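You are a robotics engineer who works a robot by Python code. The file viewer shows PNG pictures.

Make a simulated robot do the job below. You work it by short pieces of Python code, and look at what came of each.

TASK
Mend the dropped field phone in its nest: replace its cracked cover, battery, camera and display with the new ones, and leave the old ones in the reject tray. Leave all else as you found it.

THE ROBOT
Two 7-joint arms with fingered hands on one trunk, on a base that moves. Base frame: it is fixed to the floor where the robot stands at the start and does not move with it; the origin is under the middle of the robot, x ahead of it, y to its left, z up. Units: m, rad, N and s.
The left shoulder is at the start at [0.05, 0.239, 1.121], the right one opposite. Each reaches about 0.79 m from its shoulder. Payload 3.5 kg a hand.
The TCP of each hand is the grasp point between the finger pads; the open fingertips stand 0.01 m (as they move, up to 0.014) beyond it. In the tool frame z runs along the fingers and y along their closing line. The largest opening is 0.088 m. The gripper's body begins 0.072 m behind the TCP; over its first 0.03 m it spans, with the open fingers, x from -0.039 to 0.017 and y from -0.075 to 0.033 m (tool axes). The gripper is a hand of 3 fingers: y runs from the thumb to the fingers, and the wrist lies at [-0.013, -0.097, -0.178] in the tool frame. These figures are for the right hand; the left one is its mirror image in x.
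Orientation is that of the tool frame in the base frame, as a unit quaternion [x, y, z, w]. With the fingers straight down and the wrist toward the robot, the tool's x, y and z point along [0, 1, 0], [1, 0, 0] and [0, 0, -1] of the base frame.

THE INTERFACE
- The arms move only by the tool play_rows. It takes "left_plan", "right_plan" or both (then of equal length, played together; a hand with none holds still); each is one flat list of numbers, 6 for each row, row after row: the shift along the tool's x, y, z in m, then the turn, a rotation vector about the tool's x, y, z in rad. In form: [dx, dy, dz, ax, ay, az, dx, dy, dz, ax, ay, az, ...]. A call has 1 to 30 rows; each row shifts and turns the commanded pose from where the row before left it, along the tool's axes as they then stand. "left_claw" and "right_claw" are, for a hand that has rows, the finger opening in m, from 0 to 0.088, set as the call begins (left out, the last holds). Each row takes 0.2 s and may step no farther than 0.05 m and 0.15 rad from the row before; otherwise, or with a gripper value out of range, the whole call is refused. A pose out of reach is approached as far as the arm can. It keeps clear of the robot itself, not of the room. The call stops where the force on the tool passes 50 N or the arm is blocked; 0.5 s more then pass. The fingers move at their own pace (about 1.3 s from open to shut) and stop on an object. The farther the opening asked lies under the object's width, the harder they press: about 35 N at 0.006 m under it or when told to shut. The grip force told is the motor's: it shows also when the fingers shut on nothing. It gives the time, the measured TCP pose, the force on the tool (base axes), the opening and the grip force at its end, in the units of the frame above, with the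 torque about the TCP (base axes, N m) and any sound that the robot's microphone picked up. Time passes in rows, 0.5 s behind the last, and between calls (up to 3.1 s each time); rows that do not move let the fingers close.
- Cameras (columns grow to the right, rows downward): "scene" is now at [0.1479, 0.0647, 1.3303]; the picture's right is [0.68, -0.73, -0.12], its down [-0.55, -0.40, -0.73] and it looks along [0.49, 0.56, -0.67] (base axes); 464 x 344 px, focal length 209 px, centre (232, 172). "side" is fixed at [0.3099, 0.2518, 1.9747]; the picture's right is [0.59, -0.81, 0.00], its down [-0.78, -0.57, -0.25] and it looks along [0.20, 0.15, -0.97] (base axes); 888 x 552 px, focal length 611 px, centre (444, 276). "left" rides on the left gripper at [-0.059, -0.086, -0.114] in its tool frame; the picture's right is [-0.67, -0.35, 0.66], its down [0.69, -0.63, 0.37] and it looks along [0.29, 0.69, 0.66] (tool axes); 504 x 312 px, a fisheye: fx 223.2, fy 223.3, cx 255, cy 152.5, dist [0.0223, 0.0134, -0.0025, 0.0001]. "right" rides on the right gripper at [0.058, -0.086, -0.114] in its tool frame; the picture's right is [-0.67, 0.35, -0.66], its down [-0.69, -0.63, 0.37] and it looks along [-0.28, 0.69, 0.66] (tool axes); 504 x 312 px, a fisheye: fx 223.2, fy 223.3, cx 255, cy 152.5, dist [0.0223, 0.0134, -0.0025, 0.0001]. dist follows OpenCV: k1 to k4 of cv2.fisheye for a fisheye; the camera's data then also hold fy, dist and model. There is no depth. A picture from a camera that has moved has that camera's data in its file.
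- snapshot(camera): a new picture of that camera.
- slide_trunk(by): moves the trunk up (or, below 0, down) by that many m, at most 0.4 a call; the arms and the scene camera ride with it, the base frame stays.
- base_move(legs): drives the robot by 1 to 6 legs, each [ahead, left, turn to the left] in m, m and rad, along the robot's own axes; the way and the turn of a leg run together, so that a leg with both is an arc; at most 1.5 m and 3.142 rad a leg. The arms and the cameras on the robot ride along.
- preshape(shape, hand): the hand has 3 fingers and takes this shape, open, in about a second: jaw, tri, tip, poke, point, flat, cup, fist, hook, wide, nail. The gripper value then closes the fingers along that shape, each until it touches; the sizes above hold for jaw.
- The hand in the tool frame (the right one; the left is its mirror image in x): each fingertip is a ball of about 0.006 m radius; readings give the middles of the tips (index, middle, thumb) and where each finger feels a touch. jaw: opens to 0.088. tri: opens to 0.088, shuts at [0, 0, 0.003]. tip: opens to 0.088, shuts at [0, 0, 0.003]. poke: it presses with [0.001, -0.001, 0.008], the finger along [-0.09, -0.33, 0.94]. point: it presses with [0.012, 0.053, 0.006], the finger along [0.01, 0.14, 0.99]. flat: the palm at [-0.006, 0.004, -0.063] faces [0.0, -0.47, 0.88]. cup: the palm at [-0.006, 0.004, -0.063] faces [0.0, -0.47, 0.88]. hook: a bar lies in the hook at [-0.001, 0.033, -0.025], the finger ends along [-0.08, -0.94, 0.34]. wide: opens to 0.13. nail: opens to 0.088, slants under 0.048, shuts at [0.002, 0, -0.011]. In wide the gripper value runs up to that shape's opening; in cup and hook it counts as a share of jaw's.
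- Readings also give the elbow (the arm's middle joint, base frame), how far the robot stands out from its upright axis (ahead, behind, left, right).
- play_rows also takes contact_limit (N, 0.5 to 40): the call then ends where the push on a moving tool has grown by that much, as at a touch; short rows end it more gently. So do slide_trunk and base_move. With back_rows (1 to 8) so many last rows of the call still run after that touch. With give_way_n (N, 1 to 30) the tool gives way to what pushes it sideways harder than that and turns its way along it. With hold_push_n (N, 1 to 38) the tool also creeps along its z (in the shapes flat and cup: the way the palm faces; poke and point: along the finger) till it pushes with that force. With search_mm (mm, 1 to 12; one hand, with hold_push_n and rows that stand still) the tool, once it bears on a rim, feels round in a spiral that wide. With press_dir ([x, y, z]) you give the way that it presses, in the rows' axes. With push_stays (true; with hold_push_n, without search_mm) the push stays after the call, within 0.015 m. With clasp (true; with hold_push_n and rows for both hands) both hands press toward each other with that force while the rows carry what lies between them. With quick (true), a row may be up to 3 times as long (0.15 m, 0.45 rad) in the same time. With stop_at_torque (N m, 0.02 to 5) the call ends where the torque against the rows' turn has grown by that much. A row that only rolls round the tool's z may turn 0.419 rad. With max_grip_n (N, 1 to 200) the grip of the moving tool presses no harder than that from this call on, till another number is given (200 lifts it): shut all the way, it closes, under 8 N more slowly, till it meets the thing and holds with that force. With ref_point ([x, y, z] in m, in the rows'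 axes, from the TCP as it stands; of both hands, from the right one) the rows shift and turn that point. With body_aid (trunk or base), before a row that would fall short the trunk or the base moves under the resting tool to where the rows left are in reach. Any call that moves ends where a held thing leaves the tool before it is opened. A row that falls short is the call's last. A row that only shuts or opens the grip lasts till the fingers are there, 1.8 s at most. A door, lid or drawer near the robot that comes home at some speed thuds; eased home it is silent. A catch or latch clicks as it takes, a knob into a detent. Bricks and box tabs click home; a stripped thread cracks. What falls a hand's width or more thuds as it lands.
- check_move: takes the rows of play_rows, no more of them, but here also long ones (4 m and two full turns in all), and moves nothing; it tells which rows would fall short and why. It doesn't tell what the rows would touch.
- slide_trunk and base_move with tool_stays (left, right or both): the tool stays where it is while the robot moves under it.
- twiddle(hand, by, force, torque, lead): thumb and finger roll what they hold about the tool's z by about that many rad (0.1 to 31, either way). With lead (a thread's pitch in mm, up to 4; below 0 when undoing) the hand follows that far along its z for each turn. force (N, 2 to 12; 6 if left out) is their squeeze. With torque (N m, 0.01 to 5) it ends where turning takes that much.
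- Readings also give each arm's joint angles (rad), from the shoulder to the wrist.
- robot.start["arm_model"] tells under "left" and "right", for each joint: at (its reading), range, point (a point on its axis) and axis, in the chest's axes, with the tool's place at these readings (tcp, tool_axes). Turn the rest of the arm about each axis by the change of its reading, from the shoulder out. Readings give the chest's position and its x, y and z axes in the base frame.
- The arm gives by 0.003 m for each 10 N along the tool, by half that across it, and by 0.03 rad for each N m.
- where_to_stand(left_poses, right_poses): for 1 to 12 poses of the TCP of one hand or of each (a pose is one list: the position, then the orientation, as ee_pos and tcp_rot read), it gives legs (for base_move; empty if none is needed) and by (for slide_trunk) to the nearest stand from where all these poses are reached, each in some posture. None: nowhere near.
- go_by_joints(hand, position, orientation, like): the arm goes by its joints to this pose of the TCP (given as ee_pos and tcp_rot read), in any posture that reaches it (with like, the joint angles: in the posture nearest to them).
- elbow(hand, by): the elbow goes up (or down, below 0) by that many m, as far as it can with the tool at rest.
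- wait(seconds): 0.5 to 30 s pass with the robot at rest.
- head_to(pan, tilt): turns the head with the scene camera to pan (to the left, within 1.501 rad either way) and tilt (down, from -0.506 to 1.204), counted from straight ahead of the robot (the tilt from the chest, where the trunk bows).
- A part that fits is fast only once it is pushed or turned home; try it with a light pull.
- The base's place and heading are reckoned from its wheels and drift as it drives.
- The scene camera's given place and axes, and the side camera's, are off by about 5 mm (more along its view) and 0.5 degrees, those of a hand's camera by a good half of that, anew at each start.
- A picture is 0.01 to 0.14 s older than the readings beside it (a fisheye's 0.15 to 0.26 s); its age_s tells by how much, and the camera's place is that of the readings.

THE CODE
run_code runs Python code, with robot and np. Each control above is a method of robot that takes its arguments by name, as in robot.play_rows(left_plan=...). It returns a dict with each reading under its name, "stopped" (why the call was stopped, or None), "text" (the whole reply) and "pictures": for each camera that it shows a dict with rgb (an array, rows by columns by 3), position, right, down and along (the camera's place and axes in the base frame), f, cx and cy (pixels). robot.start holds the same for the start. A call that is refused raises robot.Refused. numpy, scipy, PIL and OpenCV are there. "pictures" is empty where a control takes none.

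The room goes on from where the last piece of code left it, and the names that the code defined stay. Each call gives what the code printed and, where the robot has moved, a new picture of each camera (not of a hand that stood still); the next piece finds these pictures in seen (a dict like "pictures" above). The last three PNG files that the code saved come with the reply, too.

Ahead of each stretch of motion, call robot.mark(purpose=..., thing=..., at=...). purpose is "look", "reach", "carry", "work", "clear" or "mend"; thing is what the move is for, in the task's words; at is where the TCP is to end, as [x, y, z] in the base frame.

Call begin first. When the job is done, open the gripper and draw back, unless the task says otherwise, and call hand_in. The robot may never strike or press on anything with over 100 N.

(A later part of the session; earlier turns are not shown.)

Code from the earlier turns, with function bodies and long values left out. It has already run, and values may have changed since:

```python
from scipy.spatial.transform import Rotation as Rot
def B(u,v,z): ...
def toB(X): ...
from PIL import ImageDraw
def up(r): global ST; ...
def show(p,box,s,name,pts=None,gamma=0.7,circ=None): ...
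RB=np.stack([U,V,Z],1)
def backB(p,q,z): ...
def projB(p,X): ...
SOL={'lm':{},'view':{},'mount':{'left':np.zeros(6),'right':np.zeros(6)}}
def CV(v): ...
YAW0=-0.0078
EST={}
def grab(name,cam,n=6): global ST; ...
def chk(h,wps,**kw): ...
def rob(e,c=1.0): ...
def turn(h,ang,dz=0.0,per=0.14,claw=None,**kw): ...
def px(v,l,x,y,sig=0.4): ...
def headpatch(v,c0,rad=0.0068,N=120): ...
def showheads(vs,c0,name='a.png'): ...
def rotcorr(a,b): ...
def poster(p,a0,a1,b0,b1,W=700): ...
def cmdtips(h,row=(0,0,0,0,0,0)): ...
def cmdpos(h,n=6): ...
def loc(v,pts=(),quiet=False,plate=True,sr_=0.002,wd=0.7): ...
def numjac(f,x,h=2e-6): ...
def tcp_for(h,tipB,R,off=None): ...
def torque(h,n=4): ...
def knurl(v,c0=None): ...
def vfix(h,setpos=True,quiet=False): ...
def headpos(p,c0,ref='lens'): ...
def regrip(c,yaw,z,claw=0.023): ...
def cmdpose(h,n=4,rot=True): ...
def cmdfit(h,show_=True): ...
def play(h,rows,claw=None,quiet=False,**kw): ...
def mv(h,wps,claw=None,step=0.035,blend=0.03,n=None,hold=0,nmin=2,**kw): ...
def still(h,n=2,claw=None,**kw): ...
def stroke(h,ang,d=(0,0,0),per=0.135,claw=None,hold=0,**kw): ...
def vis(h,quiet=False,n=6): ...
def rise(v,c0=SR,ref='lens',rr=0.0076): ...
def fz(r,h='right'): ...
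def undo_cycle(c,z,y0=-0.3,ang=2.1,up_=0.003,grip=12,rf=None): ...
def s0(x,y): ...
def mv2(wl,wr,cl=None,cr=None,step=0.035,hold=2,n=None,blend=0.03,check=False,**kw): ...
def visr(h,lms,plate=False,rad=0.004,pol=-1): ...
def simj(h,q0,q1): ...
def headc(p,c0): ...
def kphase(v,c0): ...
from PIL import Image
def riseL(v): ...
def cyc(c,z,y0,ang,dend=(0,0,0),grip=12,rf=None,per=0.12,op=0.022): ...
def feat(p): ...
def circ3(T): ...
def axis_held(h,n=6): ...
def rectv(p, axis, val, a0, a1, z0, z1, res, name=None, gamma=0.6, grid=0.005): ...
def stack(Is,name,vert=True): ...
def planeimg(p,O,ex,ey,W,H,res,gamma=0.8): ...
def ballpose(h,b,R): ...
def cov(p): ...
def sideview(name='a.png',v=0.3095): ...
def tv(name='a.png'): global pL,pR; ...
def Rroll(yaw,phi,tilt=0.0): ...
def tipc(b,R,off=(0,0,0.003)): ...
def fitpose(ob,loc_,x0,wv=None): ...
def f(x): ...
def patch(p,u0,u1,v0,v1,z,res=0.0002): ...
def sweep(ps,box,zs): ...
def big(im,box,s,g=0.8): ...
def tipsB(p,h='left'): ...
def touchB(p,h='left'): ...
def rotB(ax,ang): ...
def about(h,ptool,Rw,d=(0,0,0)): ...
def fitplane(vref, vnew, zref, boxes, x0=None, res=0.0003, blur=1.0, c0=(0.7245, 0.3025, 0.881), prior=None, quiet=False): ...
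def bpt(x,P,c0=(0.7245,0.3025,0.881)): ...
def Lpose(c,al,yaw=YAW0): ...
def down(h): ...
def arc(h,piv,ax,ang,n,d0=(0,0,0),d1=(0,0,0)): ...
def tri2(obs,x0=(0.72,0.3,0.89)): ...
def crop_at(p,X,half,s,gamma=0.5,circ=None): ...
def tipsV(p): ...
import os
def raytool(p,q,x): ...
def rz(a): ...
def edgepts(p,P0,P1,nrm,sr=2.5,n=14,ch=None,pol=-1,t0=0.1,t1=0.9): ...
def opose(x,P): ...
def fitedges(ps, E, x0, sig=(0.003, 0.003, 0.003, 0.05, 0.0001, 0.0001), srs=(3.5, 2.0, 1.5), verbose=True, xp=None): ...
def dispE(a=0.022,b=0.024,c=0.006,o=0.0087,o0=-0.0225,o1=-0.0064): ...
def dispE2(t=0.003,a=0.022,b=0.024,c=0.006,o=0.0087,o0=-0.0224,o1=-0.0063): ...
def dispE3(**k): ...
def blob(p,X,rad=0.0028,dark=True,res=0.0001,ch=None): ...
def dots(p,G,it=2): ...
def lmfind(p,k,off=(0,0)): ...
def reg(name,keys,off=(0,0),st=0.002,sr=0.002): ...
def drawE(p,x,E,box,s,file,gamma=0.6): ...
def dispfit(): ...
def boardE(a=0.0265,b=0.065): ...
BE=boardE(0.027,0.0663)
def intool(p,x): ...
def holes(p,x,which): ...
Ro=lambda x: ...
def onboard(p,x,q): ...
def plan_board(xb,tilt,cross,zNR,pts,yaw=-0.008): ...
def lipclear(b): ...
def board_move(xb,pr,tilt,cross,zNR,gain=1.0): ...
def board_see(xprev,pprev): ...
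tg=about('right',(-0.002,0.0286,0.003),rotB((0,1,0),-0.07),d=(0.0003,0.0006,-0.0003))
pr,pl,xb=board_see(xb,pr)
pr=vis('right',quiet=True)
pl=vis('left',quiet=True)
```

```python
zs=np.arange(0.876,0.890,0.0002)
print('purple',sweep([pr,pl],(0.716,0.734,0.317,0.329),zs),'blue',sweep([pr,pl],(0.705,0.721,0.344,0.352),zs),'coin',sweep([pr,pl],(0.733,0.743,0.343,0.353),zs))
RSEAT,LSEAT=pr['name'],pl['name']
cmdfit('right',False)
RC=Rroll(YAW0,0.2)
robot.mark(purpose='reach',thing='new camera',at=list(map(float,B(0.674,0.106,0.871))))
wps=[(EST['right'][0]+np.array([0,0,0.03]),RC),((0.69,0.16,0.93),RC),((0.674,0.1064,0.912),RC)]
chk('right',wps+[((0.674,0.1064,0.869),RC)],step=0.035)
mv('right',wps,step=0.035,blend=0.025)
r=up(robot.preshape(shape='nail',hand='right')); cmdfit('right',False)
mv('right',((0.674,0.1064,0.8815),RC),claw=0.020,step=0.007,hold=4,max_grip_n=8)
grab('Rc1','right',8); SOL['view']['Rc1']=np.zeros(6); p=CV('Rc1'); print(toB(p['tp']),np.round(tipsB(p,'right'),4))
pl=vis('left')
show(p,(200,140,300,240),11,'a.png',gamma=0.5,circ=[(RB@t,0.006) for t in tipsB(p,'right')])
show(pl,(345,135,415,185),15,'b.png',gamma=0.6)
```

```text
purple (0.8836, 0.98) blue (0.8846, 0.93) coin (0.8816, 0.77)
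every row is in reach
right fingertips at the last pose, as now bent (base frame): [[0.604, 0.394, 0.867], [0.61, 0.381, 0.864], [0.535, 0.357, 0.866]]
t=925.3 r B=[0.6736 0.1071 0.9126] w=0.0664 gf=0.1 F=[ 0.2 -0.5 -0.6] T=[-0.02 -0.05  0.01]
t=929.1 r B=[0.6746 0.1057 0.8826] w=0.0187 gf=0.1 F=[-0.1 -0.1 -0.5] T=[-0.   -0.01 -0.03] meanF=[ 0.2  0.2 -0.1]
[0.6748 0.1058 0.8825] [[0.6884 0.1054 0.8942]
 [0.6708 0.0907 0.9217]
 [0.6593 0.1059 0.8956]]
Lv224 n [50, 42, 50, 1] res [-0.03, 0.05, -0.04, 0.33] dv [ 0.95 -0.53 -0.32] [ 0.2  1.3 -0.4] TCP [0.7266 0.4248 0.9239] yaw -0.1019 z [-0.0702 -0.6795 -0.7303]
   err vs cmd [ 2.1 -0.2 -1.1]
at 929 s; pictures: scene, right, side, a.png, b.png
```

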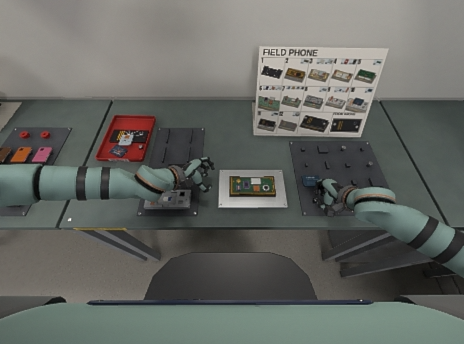

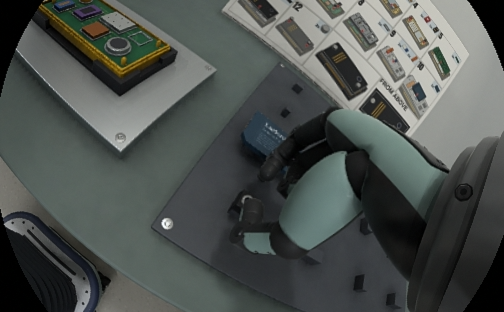

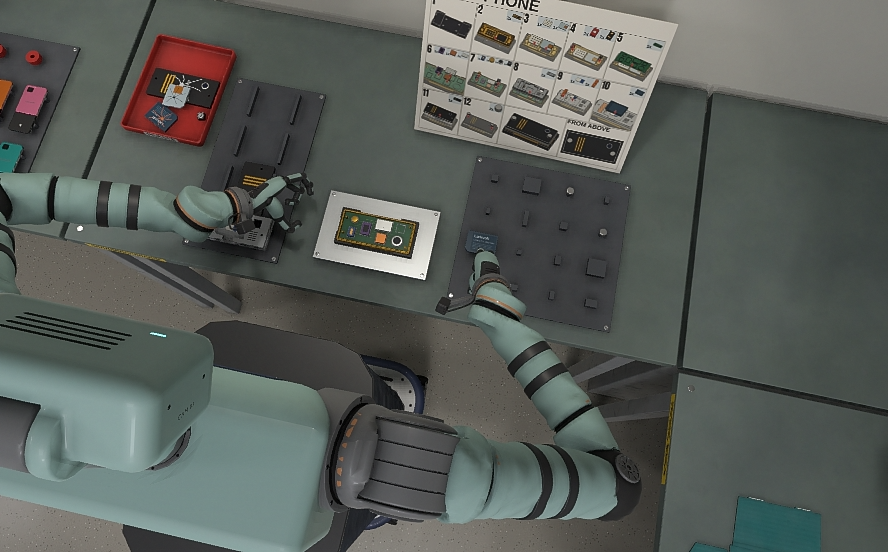

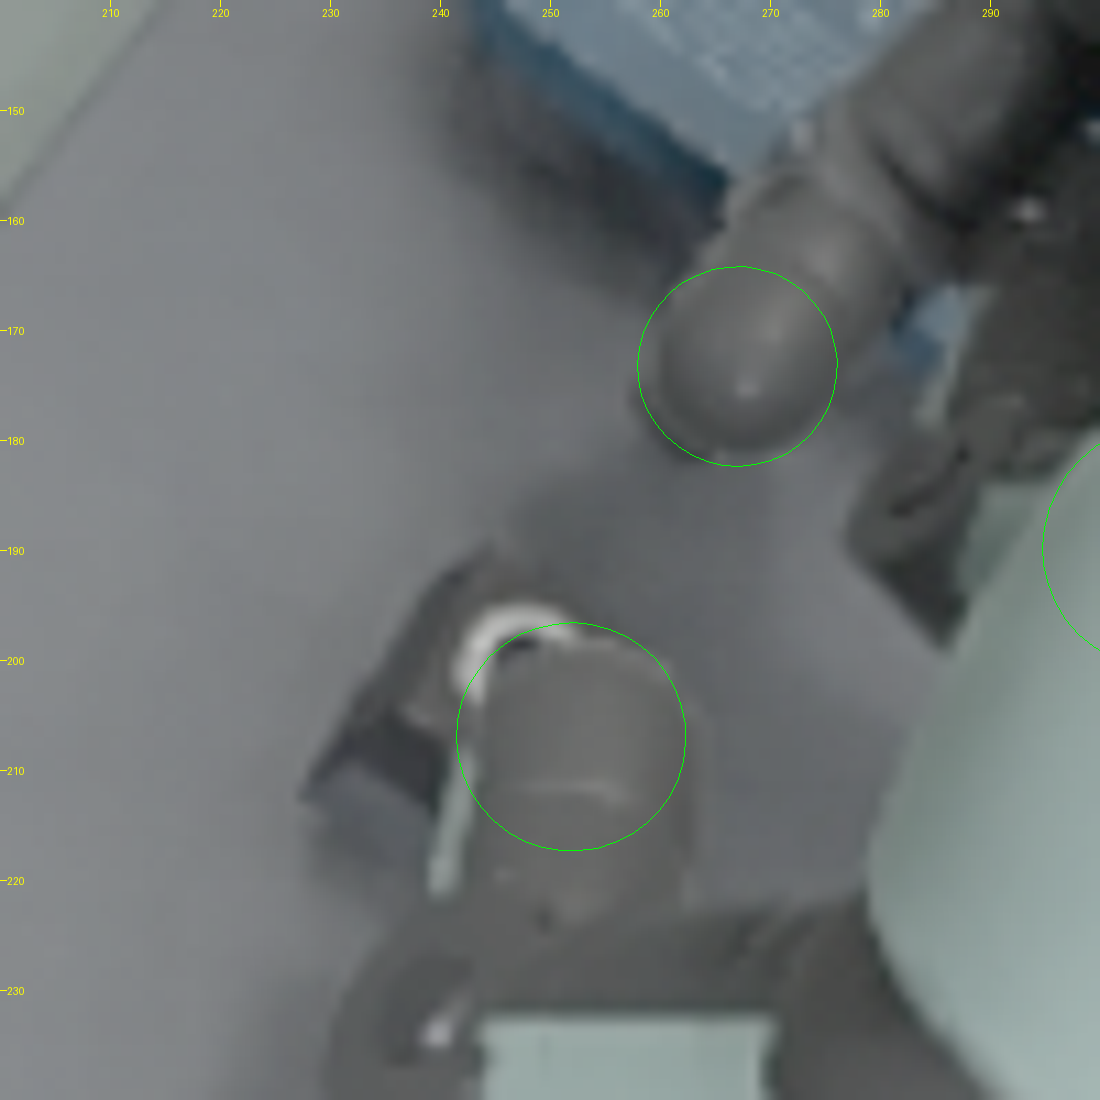

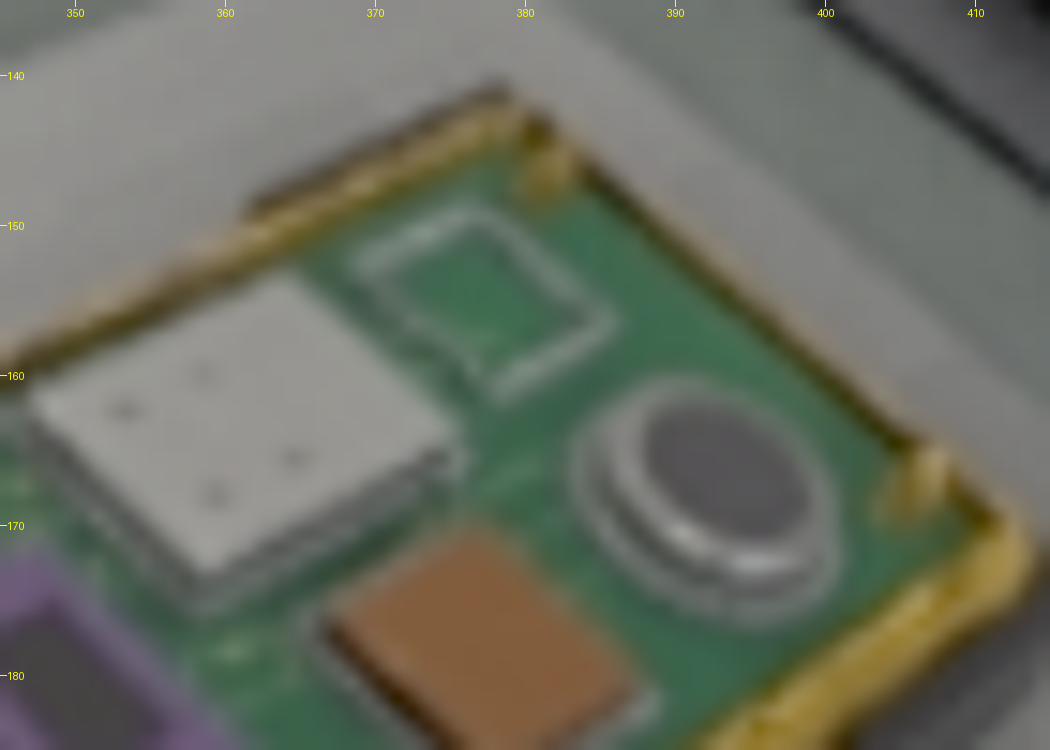

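```python
for z in (0.8736,0.8746,0.8756,0.8766): print(z,np.round(backB(p,np.array((235.8,204.7)),z),4),np.round(backB(p,np.array((245.5,189.3)),z),4),np.round(backB(p,np.array((248.7,202.0)),z),4))
for z in (0.8666,0.8676,0.8686): print('bottom',z,np.round(backB(p,np.array((227,212.7)),z),4),np.round(backB(p,np.array((232.5,209)),z),4))
Is=[crop_at(CV(n),(0.674,0.102,0.872),14,14,gamma=0.5) for n in ('Lv196','Lv197','Rv212','Rd2')]
stack(Is,'a.png',vert=False)
Is=[crop_at(CV(n),(0.7382,0.259,0.885),22,9,gamma=0.5) for n in ('Lv118','Lv120','Lv122','Lv124')]
stack(Is,'b.png',vert=False); os.remove('tmp.png')
show(p,(220,182,265,222),26,'c.png',gamma=0.4)
print('side',np.round(backB(CV('Sx'),np.array((474.3,278.2)),0.8756),4))
```

```text
0.8736 [0.6673 0.1093 0.8736] [0.6823 0.1081 0.8736] [0.675  0.1019 0.8736]
0.8746 [0.6667 0.1096 0.8746] [0.6816 0.1083 0.8746] [0.6743 0.1022 0.8746]
0.8756 [0.6662 0.1098 0.8756] [0.6809 0.1086 0.8756] [0.6737 0.1026 0.8756]
0.8766 [0.6656 0.1101 0.8766] [0.6802 0.1089 0.8766] [0.673  0.1029 0.8766]
bottom 0.8666 [0.6622 0.1104 0.8666] [0.667  0.1082 0.8666]
bottom 0.8676 [0.6617 0.1107 0.8676] [0.6665 0.1084 0.8676]
bottom 0.8686 [0.6612 0.1109 0.8686] [0.6659 0.1087 0.8686]
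side [0.6733 0.1034 0.8756]
at 929 s; pictures: a.png, b.png, c.png
```

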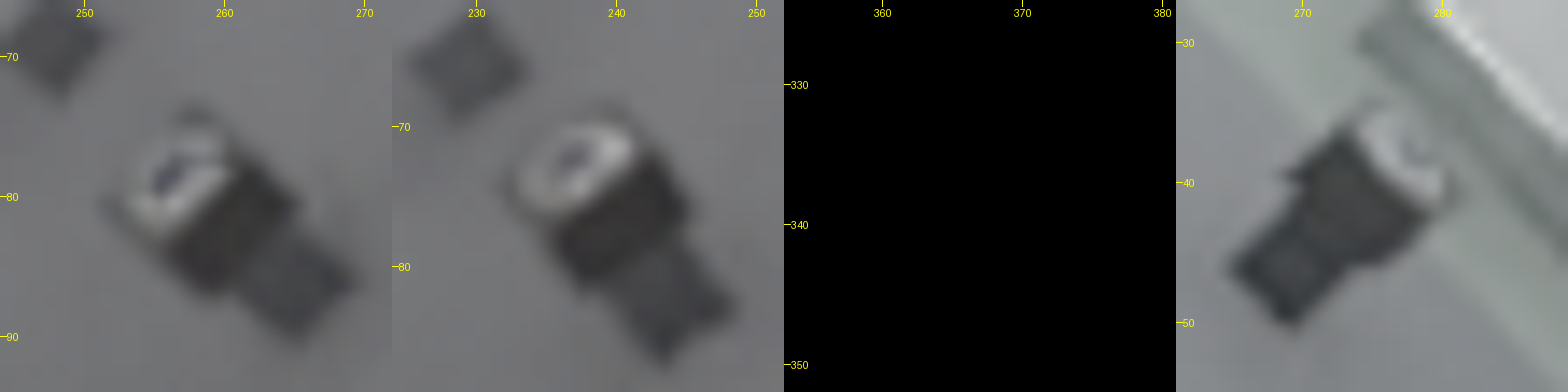

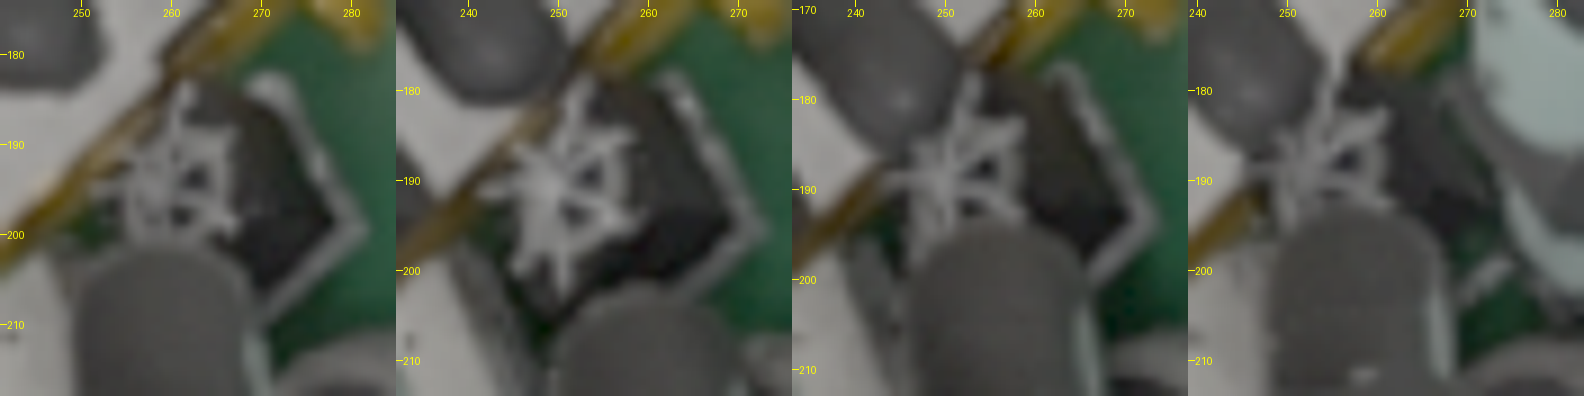

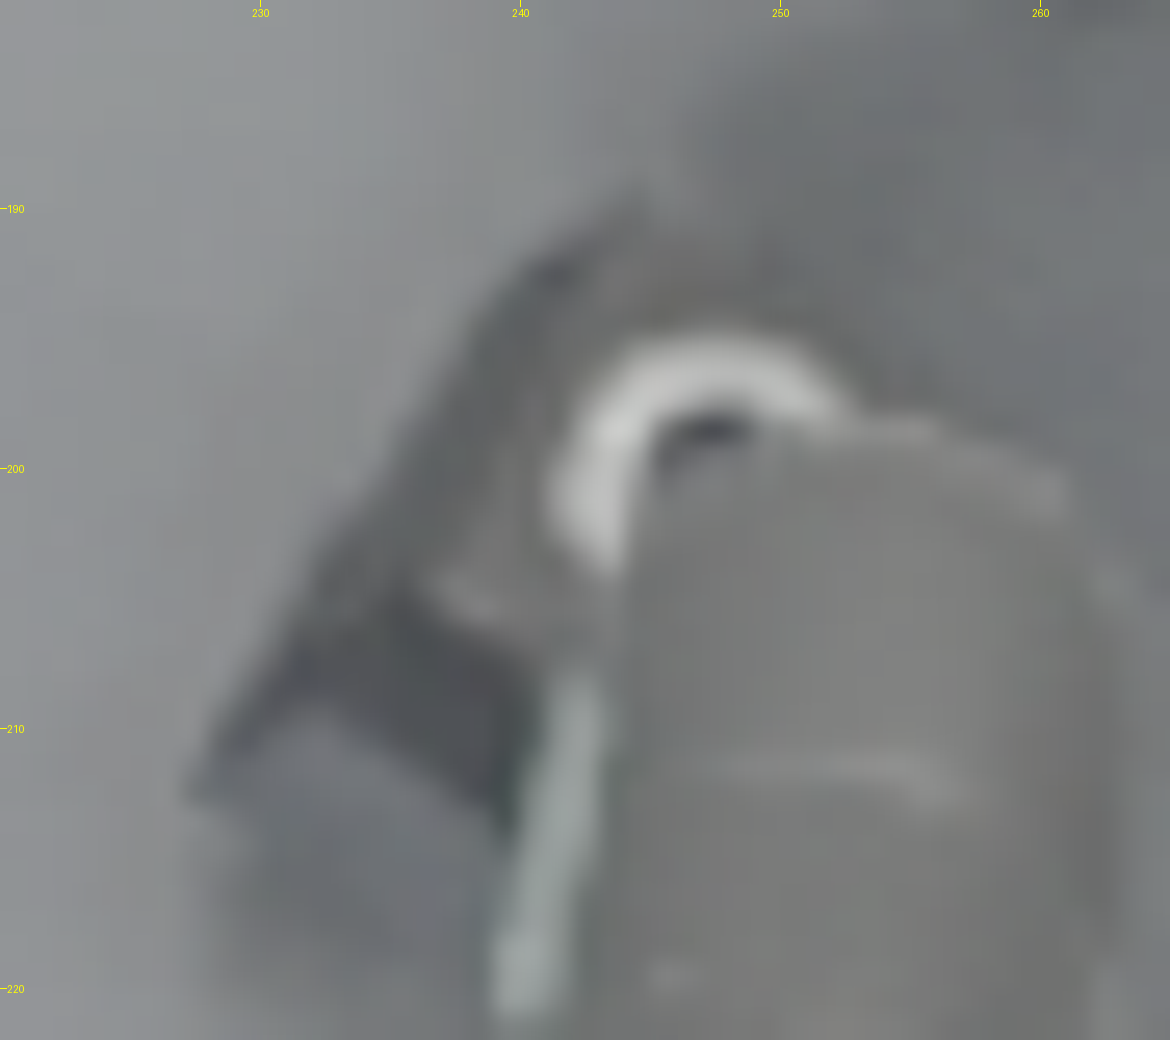

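```python
cmdfit('right',False)
mv('right',(EST['right'][0]+np.array([-0.0003,-0.0009,-0.0140]),None),n=5,hold=3)
grab('Rc2','right',8); SOL['view']['Rc2']=np.zeros(6); p=CV('Rc2'); print(toB(p['tp']),np.round(tipsB(p,'right'),4))
show(p,(225,160,290,220),17,'a.png',gamma=0.45,circ=[(RB@t,0.006) for t in tipsB(p,'right')],pts=[RB@np.array(X) for X in ((0.6665,0.1093,0.8756),(0.6805,0.1093,0.8756),(0.6665,0.1093,0.8676),(0.6735,0.1023,0.8756))])
```

```text
t=930.8 r B=[0.6727 0.1044 0.8682] w=0.0200 gf=0.0 F=[-0.6 -0.2  0.3] T=[-0.01  0.01 -0.01] meanF=[-0.1 -0.2  0.2]
[0.6731 0.104  0.8686] [[0.6893 0.1036 0.879 ]
 [0.6691 0.0894 0.9059]
 [0.6561 0.1028 0.88  ]]
at 931 s; pictures: scene, right, side, a.png
```

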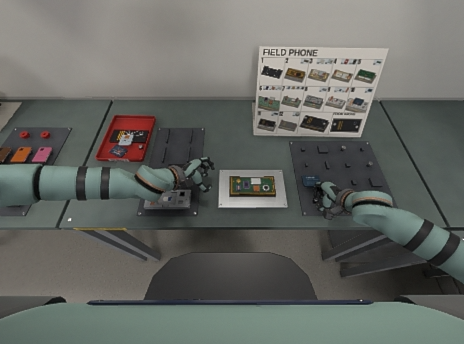

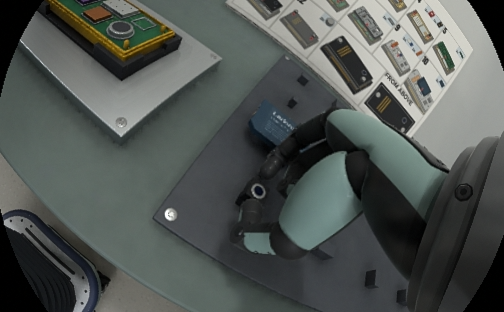

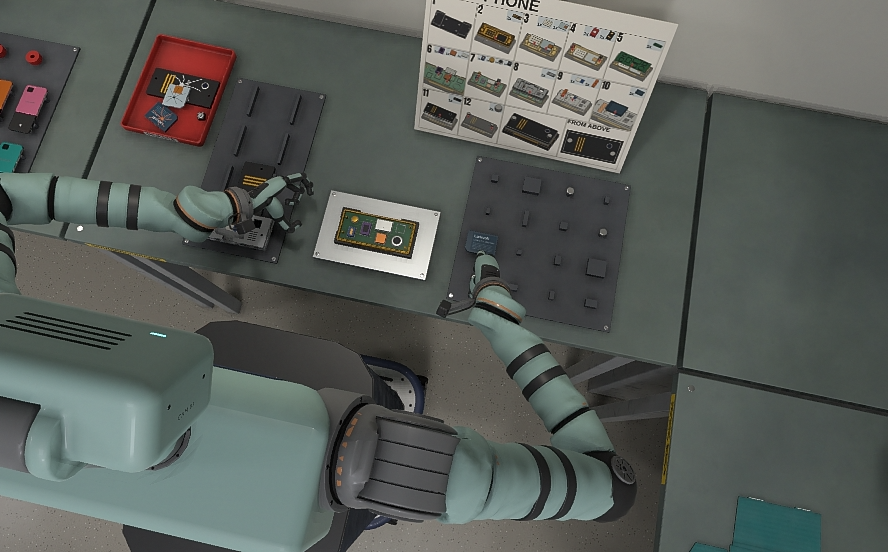

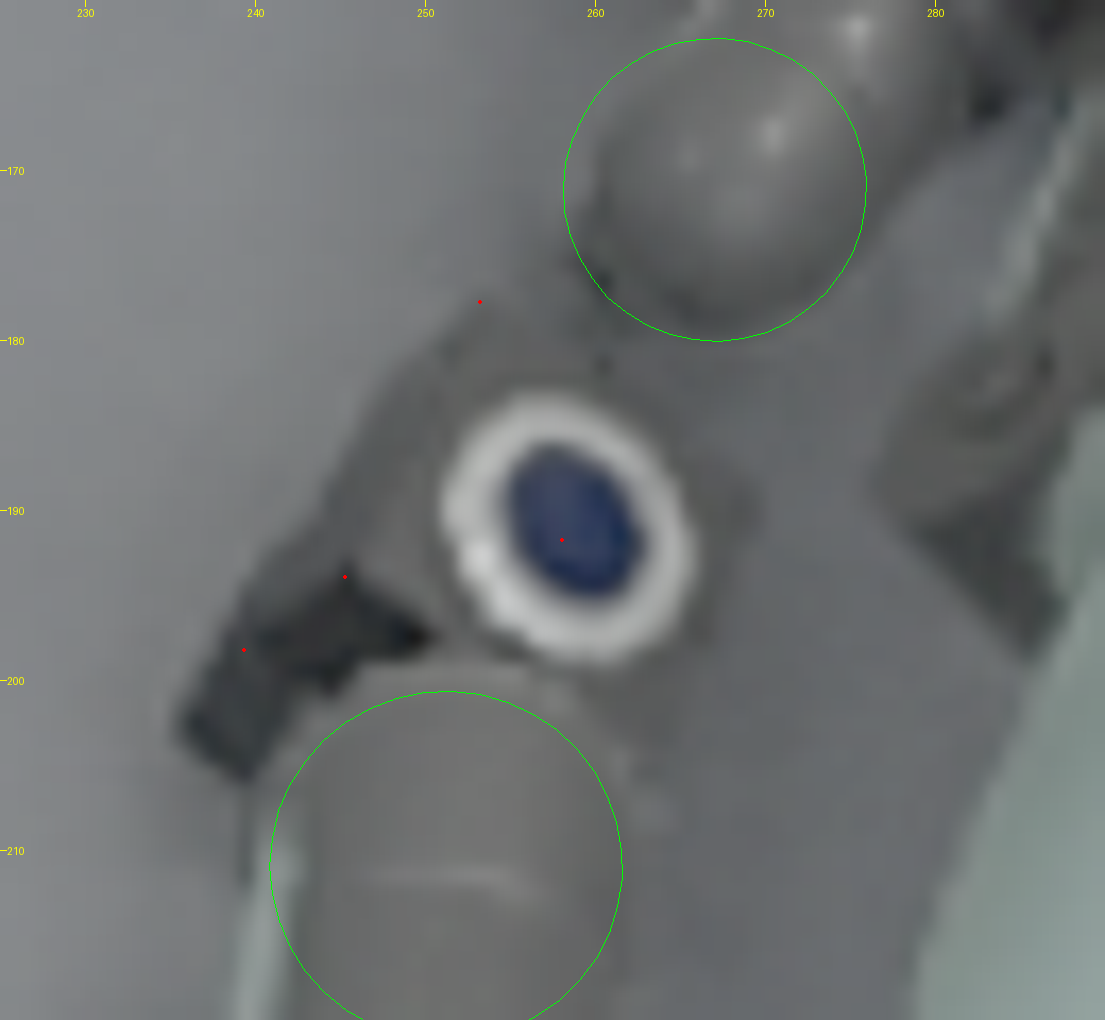

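```python
cmdfit('right',False)
r=mv('right',(EST['right'][0]+np.array([0.0006,0.0010,0.0004]),None),n=1,hold=5,claw=0.0,max_grip_n=8)
grab('Rc3','right',8); SOL['view']['Rc3']=np.zeros(6); p3=CV('Rc3'); print(toB(p3['tp']),touchB(p3,'right'))
show(p3,(225,160,290,220),17,'a.png',gamma=0.45,pts=[RB@np.array(X) for X in ((0.6665,0.1093,0.8756),(0.6805,0.1093,0.8756),(0.6665,0.1093,0.8676),(0.6735,0.1023,0.8756))])
if r['right_grip_width']>0.008:
    cmdfit('right',False)
    robot.mark(purpose='carry',thing='new camera',at=list(map(float,B(0.7382,0.263,0.884))))
    r=mv('right',(EST['right'][0]+np.array([0,0,0.012]),None),n=4,hold=2)
    grab('Rc4','right',8); SOL['view']['Rc4']=np.zeros(6); p4=CV('Rc4')
    show(p4,(225,160,290,220),17,'b.png',gamma=0.45)
```

```text
t=932.3 r B=[0.6726 0.105  0.8682] w=0.0101 gf=7.6 F=[-0.9 -1.2  1.1] T=[0.   0.01 0.01] meanF=[ 0.1 -0.   0.8]
    right_touch: [[0.0003, 0.0049, -0.0066], -, [0.0004, -0.0091, -0.0071]] tips [[0.0023, 0.009, -0.0107], [-0.0061, -0.0032, -0.0438], [0.0019, -0.0121, -0.0117]]
[0.6729 0.1046 0.8686] [array([0.6778, 0.1035, 0.8751]), None, array([0.6638, 0.1036, 0.8757])]
t=933.6 r B=[0.6748 0.1058 0.8805] w=0.0085 gf=8.2 F=[ 0.5 -0.   0.5] T=[ 0.   -0.02  0.05] meanF=[0.1 0.  0.1]
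    right_touch: [[0.0024, 0.0053, -0.0091], -, [-0.0008, -0.0093, -0.0067]] tips [[0.0029, 0.008, -0.0116], [-0.0068, -0.0018, -0.0493], [0.0019, -0.0121, -0.0117]]
at 934 s; pictures: scene, right, side, a.png, b.png
```

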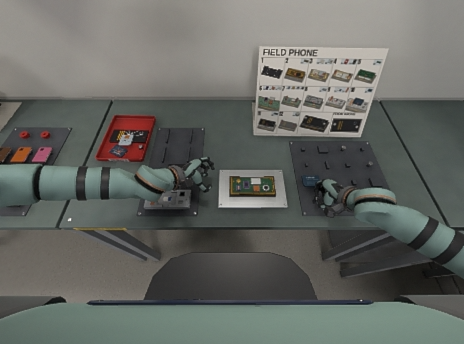

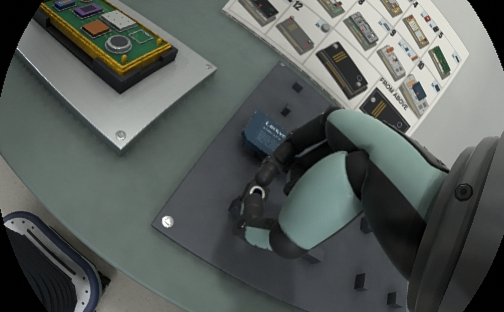

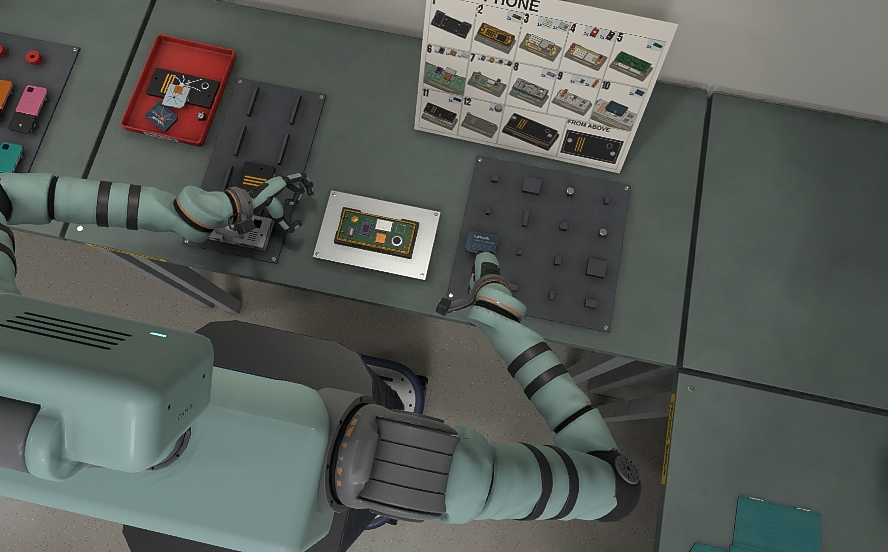

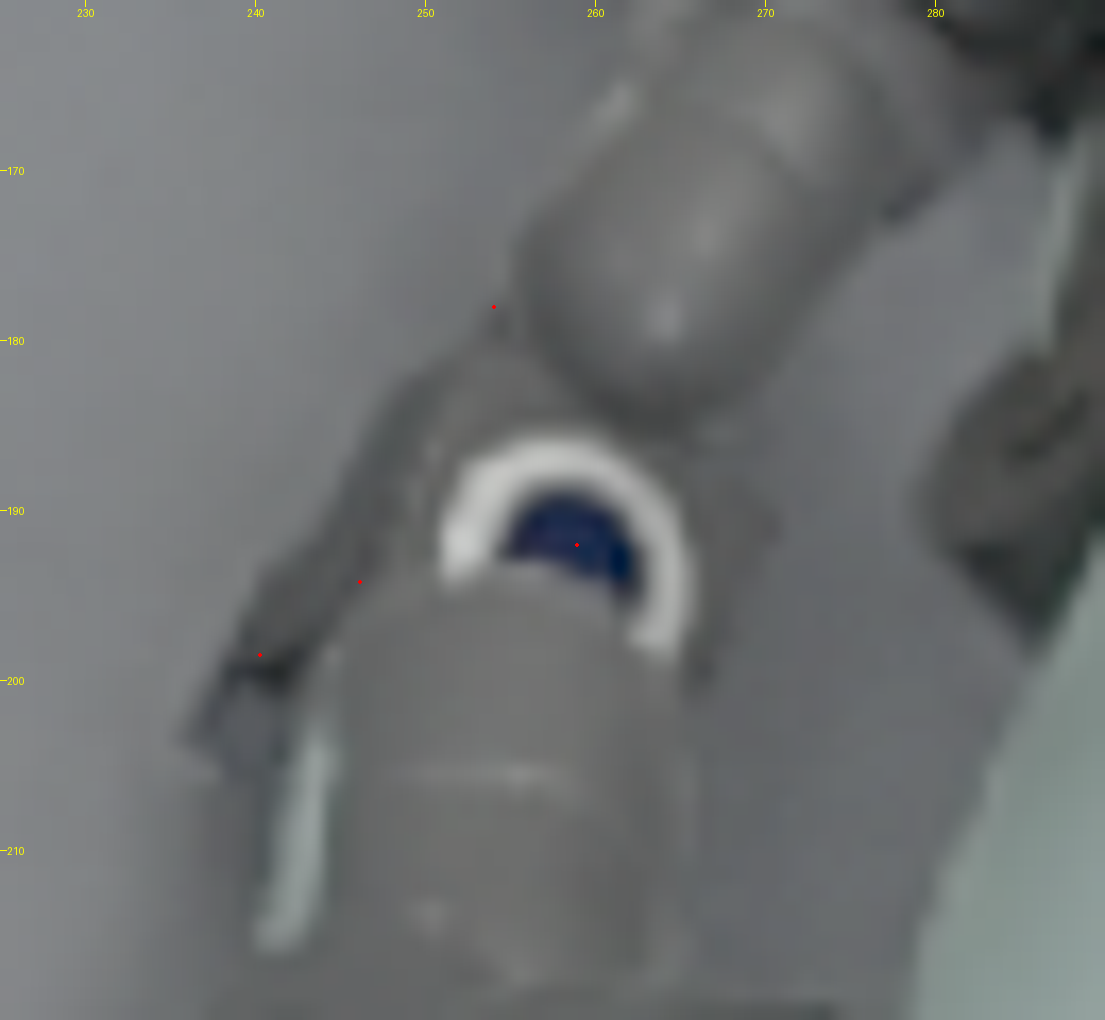

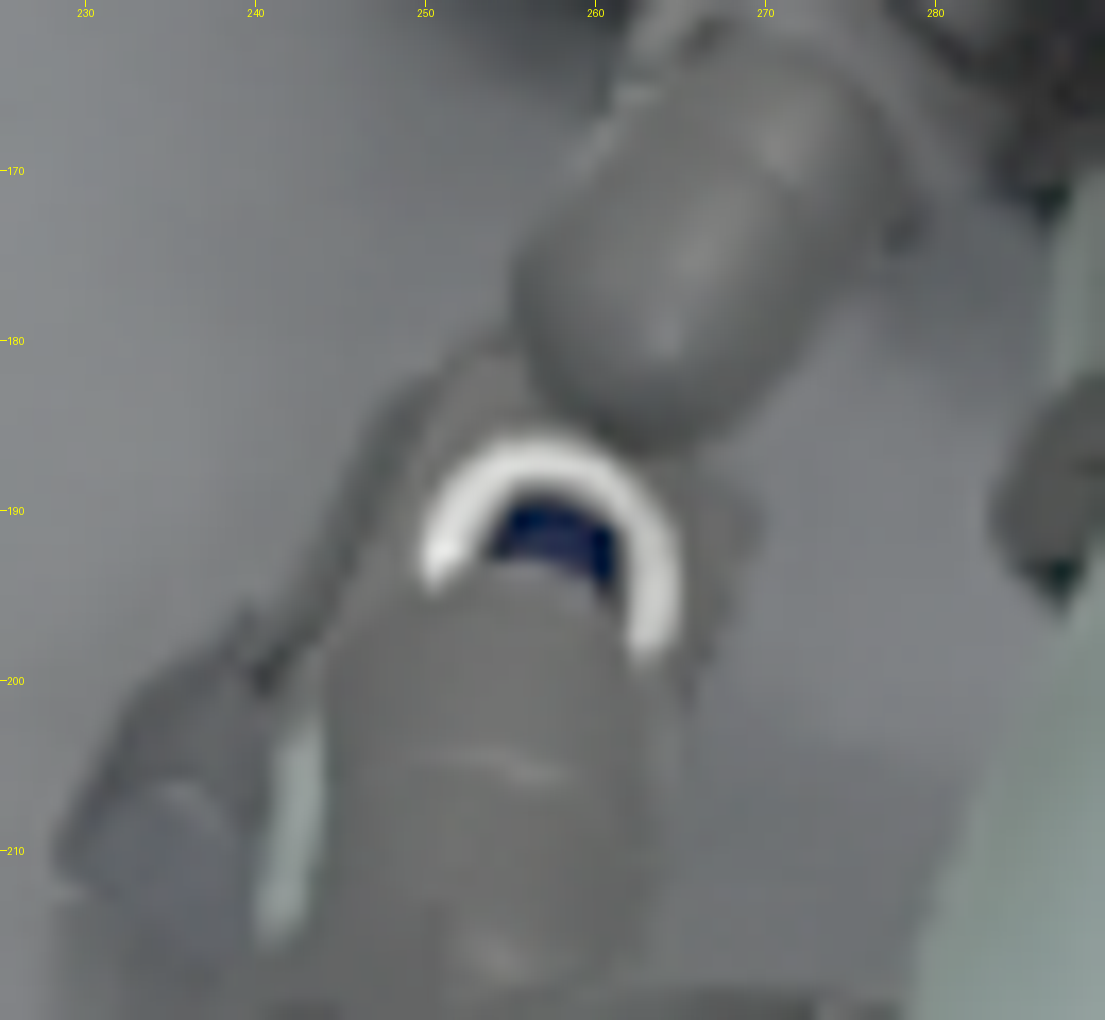

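```python
Xl=backB(p4,np.array((257.2,193.7)),0.8766+toB(p4['tp'])[2]-toB(p3['tp'])[2]-0.0006); off=Xl-toB(p4['tp']); print(Xl,off)
SOCK=np.array([0.7385,0.2573])
tgz=0.8888+0.007-off[2]
wps=[(EST['right'][0]+np.array([0.002,0.005,0.028]),None),((SOCK[0]-off[0]-0.003,SOCK[1]-off[1]-0.02,0.918),None),((SOCK[0]-off[0],SOCK[1]-off[1],tgz),None)]
r=mv('right',wps,step=0.025,blend=0.025,hold=3)
pr=vis('right'); pl=vis('left')
show(pr,(205,150,305,240),11,'a.png',gamma=0.5); show(pl,(345,120,415,180),16,'b.png',gamma=0.5)
```

```text
[0.6734 0.1037 0.8878] [-0.0015 -0.0015  0.0074]
t=936.5 r B=[0.7401 0.2584 0.8894] w=0.0076 gf=7.7 F=[-0.3  0.1 -0.2] T=[-0.01  0.02 -0.03] meanF=[-0.1  0.5  0. ]
    right_touch: [[-0.0003, 0.0059, -0.0061], -, [-0.001, -0.0078, -0.0056]] tips [[0.0026, 0.009, -0.0101], [-0.0068, -0.0018, -0.0493], [0.0027, -0.0122, -0.0124]]
Rv225 n [31, 33, 12, 48] res [0.03, -0.0, 0.06, -0.01] dv [ 0.61 -0.13 -0.46] [0.  0.3 0.2] TCP [0.7408 0.2588 0.8887] yaw -0.0108 z [-0.002   0.1976 -0.9804]
   err vs cmd [ 0.8 -0.   0.3]
Lv226 n [50, 39, 34, 1] res [-0.02, 0.05, -0.02, 0.23] dv [ 0.89 -0.37 -0.4 ] [0.2 0.7 0.2] TCP [0.7266 0.4255 0.9238] yaw -0.1012 z [-0.0694 -0.6799 -0.7299]
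   err vs cmd [ 2.1  0.5 -1.2]
at 937 s; pictures: scene, right, side, a.png, b.png
```

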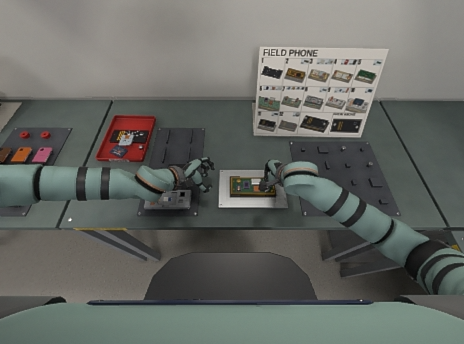

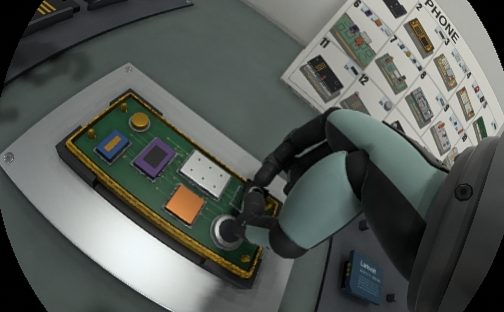

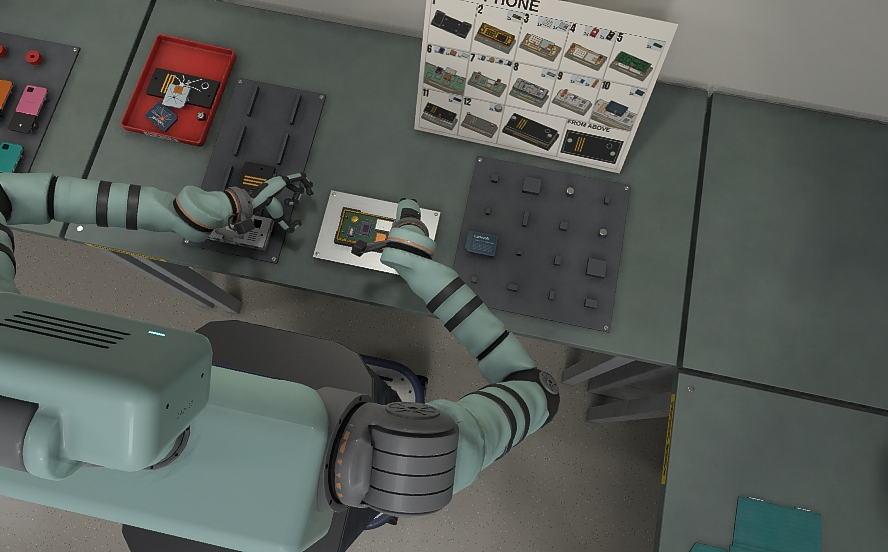

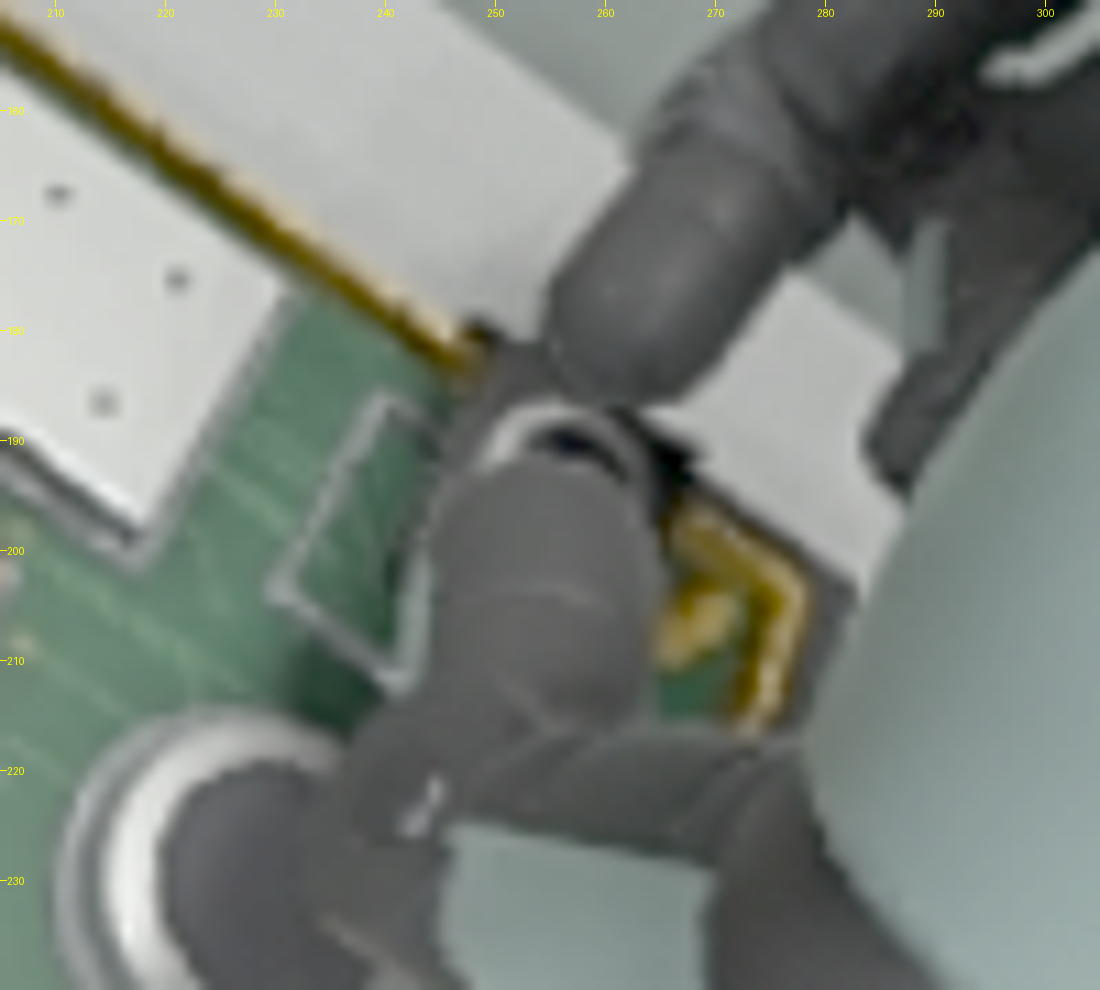

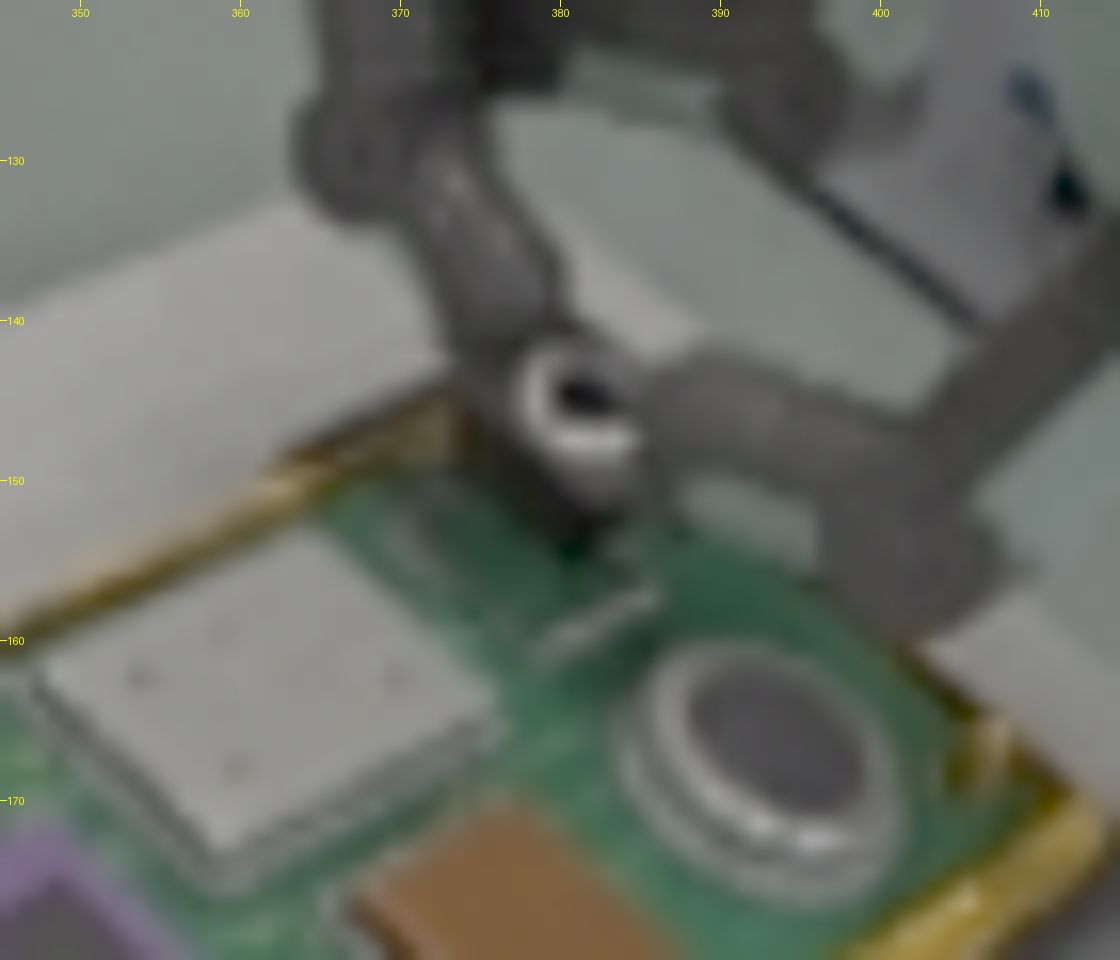

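```python
Lc,res=tri2([(pr,(256.3,193.6)),(pl,(381.2,144.7))]); print('lens',Lc,res)
l224=CV('Lv224')
print('sock FL',tri2([(pr,(239.8,186.7)),(l224,(368.8,152.6))]),'NL',tri2([(pr,(230.2,203.3)),(l224,(378.2,161.3))]))
print('sock corners left view z .8805',[np.round(backB(l224,np.array(q),0.8808)[:2],4).tolist() for q in ((368.8,152.6),(378.2,161.3),(385.4,156.4),(376.6,148.9))])
def cube(p,Lc,tilt,cross,yaw,box,s,gamma=0.45):
    R=Rot.from_rotvec([tilt,cross,0]).as_matrix()@Rot.from_rotvec([0,0,yaw]).as_matrix(); a=0.007
    show(p,box,s,'tmp.png',gamma=gamma); im=Image.open('tmp.png').copy(); d=ImageDraw.Draw(im)
    P=lambda X:tuple((projB(p,Lc+R@np.array(X))-np.array(box[:2]))*s)
    sq=[(-a,-a),(a,-a),(a,a),(-a,a),(-a,-a)]
    d.line([P((x,y,-0.001)) for x,y in sq],fill=(255,0,0)); d.line([P((x,y,-0.009)) for x,y in sq],fill=(0,255,255))
    for x,y in sq[:4]: d.line([P((x,y,-0.001)),P((x,y,-0.009))],fill=(255,255,0))
    d.line([P((0.0055*np.cos(t),0.0055*np.sin(t),0)) for t in np.linspace(0,6.29,30)],fill=(0,255,0))
    return im
r1=[cube(pl,Lc,t,0,-0.008,(367,134,393,162),15) for t in (0,-0.2,-0.35,-0.5)]
r2=[cube(pr,Lc,t,0,-0.008,(236,174,275,213),10) for t in (0,-0.2,-0.35,-0.5)]
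stack(r1,'t1.png',vert=False); stack(r2,'t2.png',vert=False); stack([Image.open('t1.png'),Image.open('t2.png')],'a.png')
for f in ('t1.png','t2.png','tmp.png'): os.remove(f)
```

```text
lens [0.7399 0.2574 0.8951] [ 0.2 -0.2  0.2  0.6]
sock FL (array([0.7469, 0.2657, 0.8806]), array([ 0.2, -0.2,  0.1,  0.4])) NL (array([0.7308, 0.2664, 0.8813]), array([-0.1,  0.1, -0.1, -0.2]))
sock corners left view z .8805 [[0.7474, 0.2655], [0.7307, 0.2661], [0.7316, 0.2499], [0.747, 0.25]]
at 937 s; pictures: a.png
```

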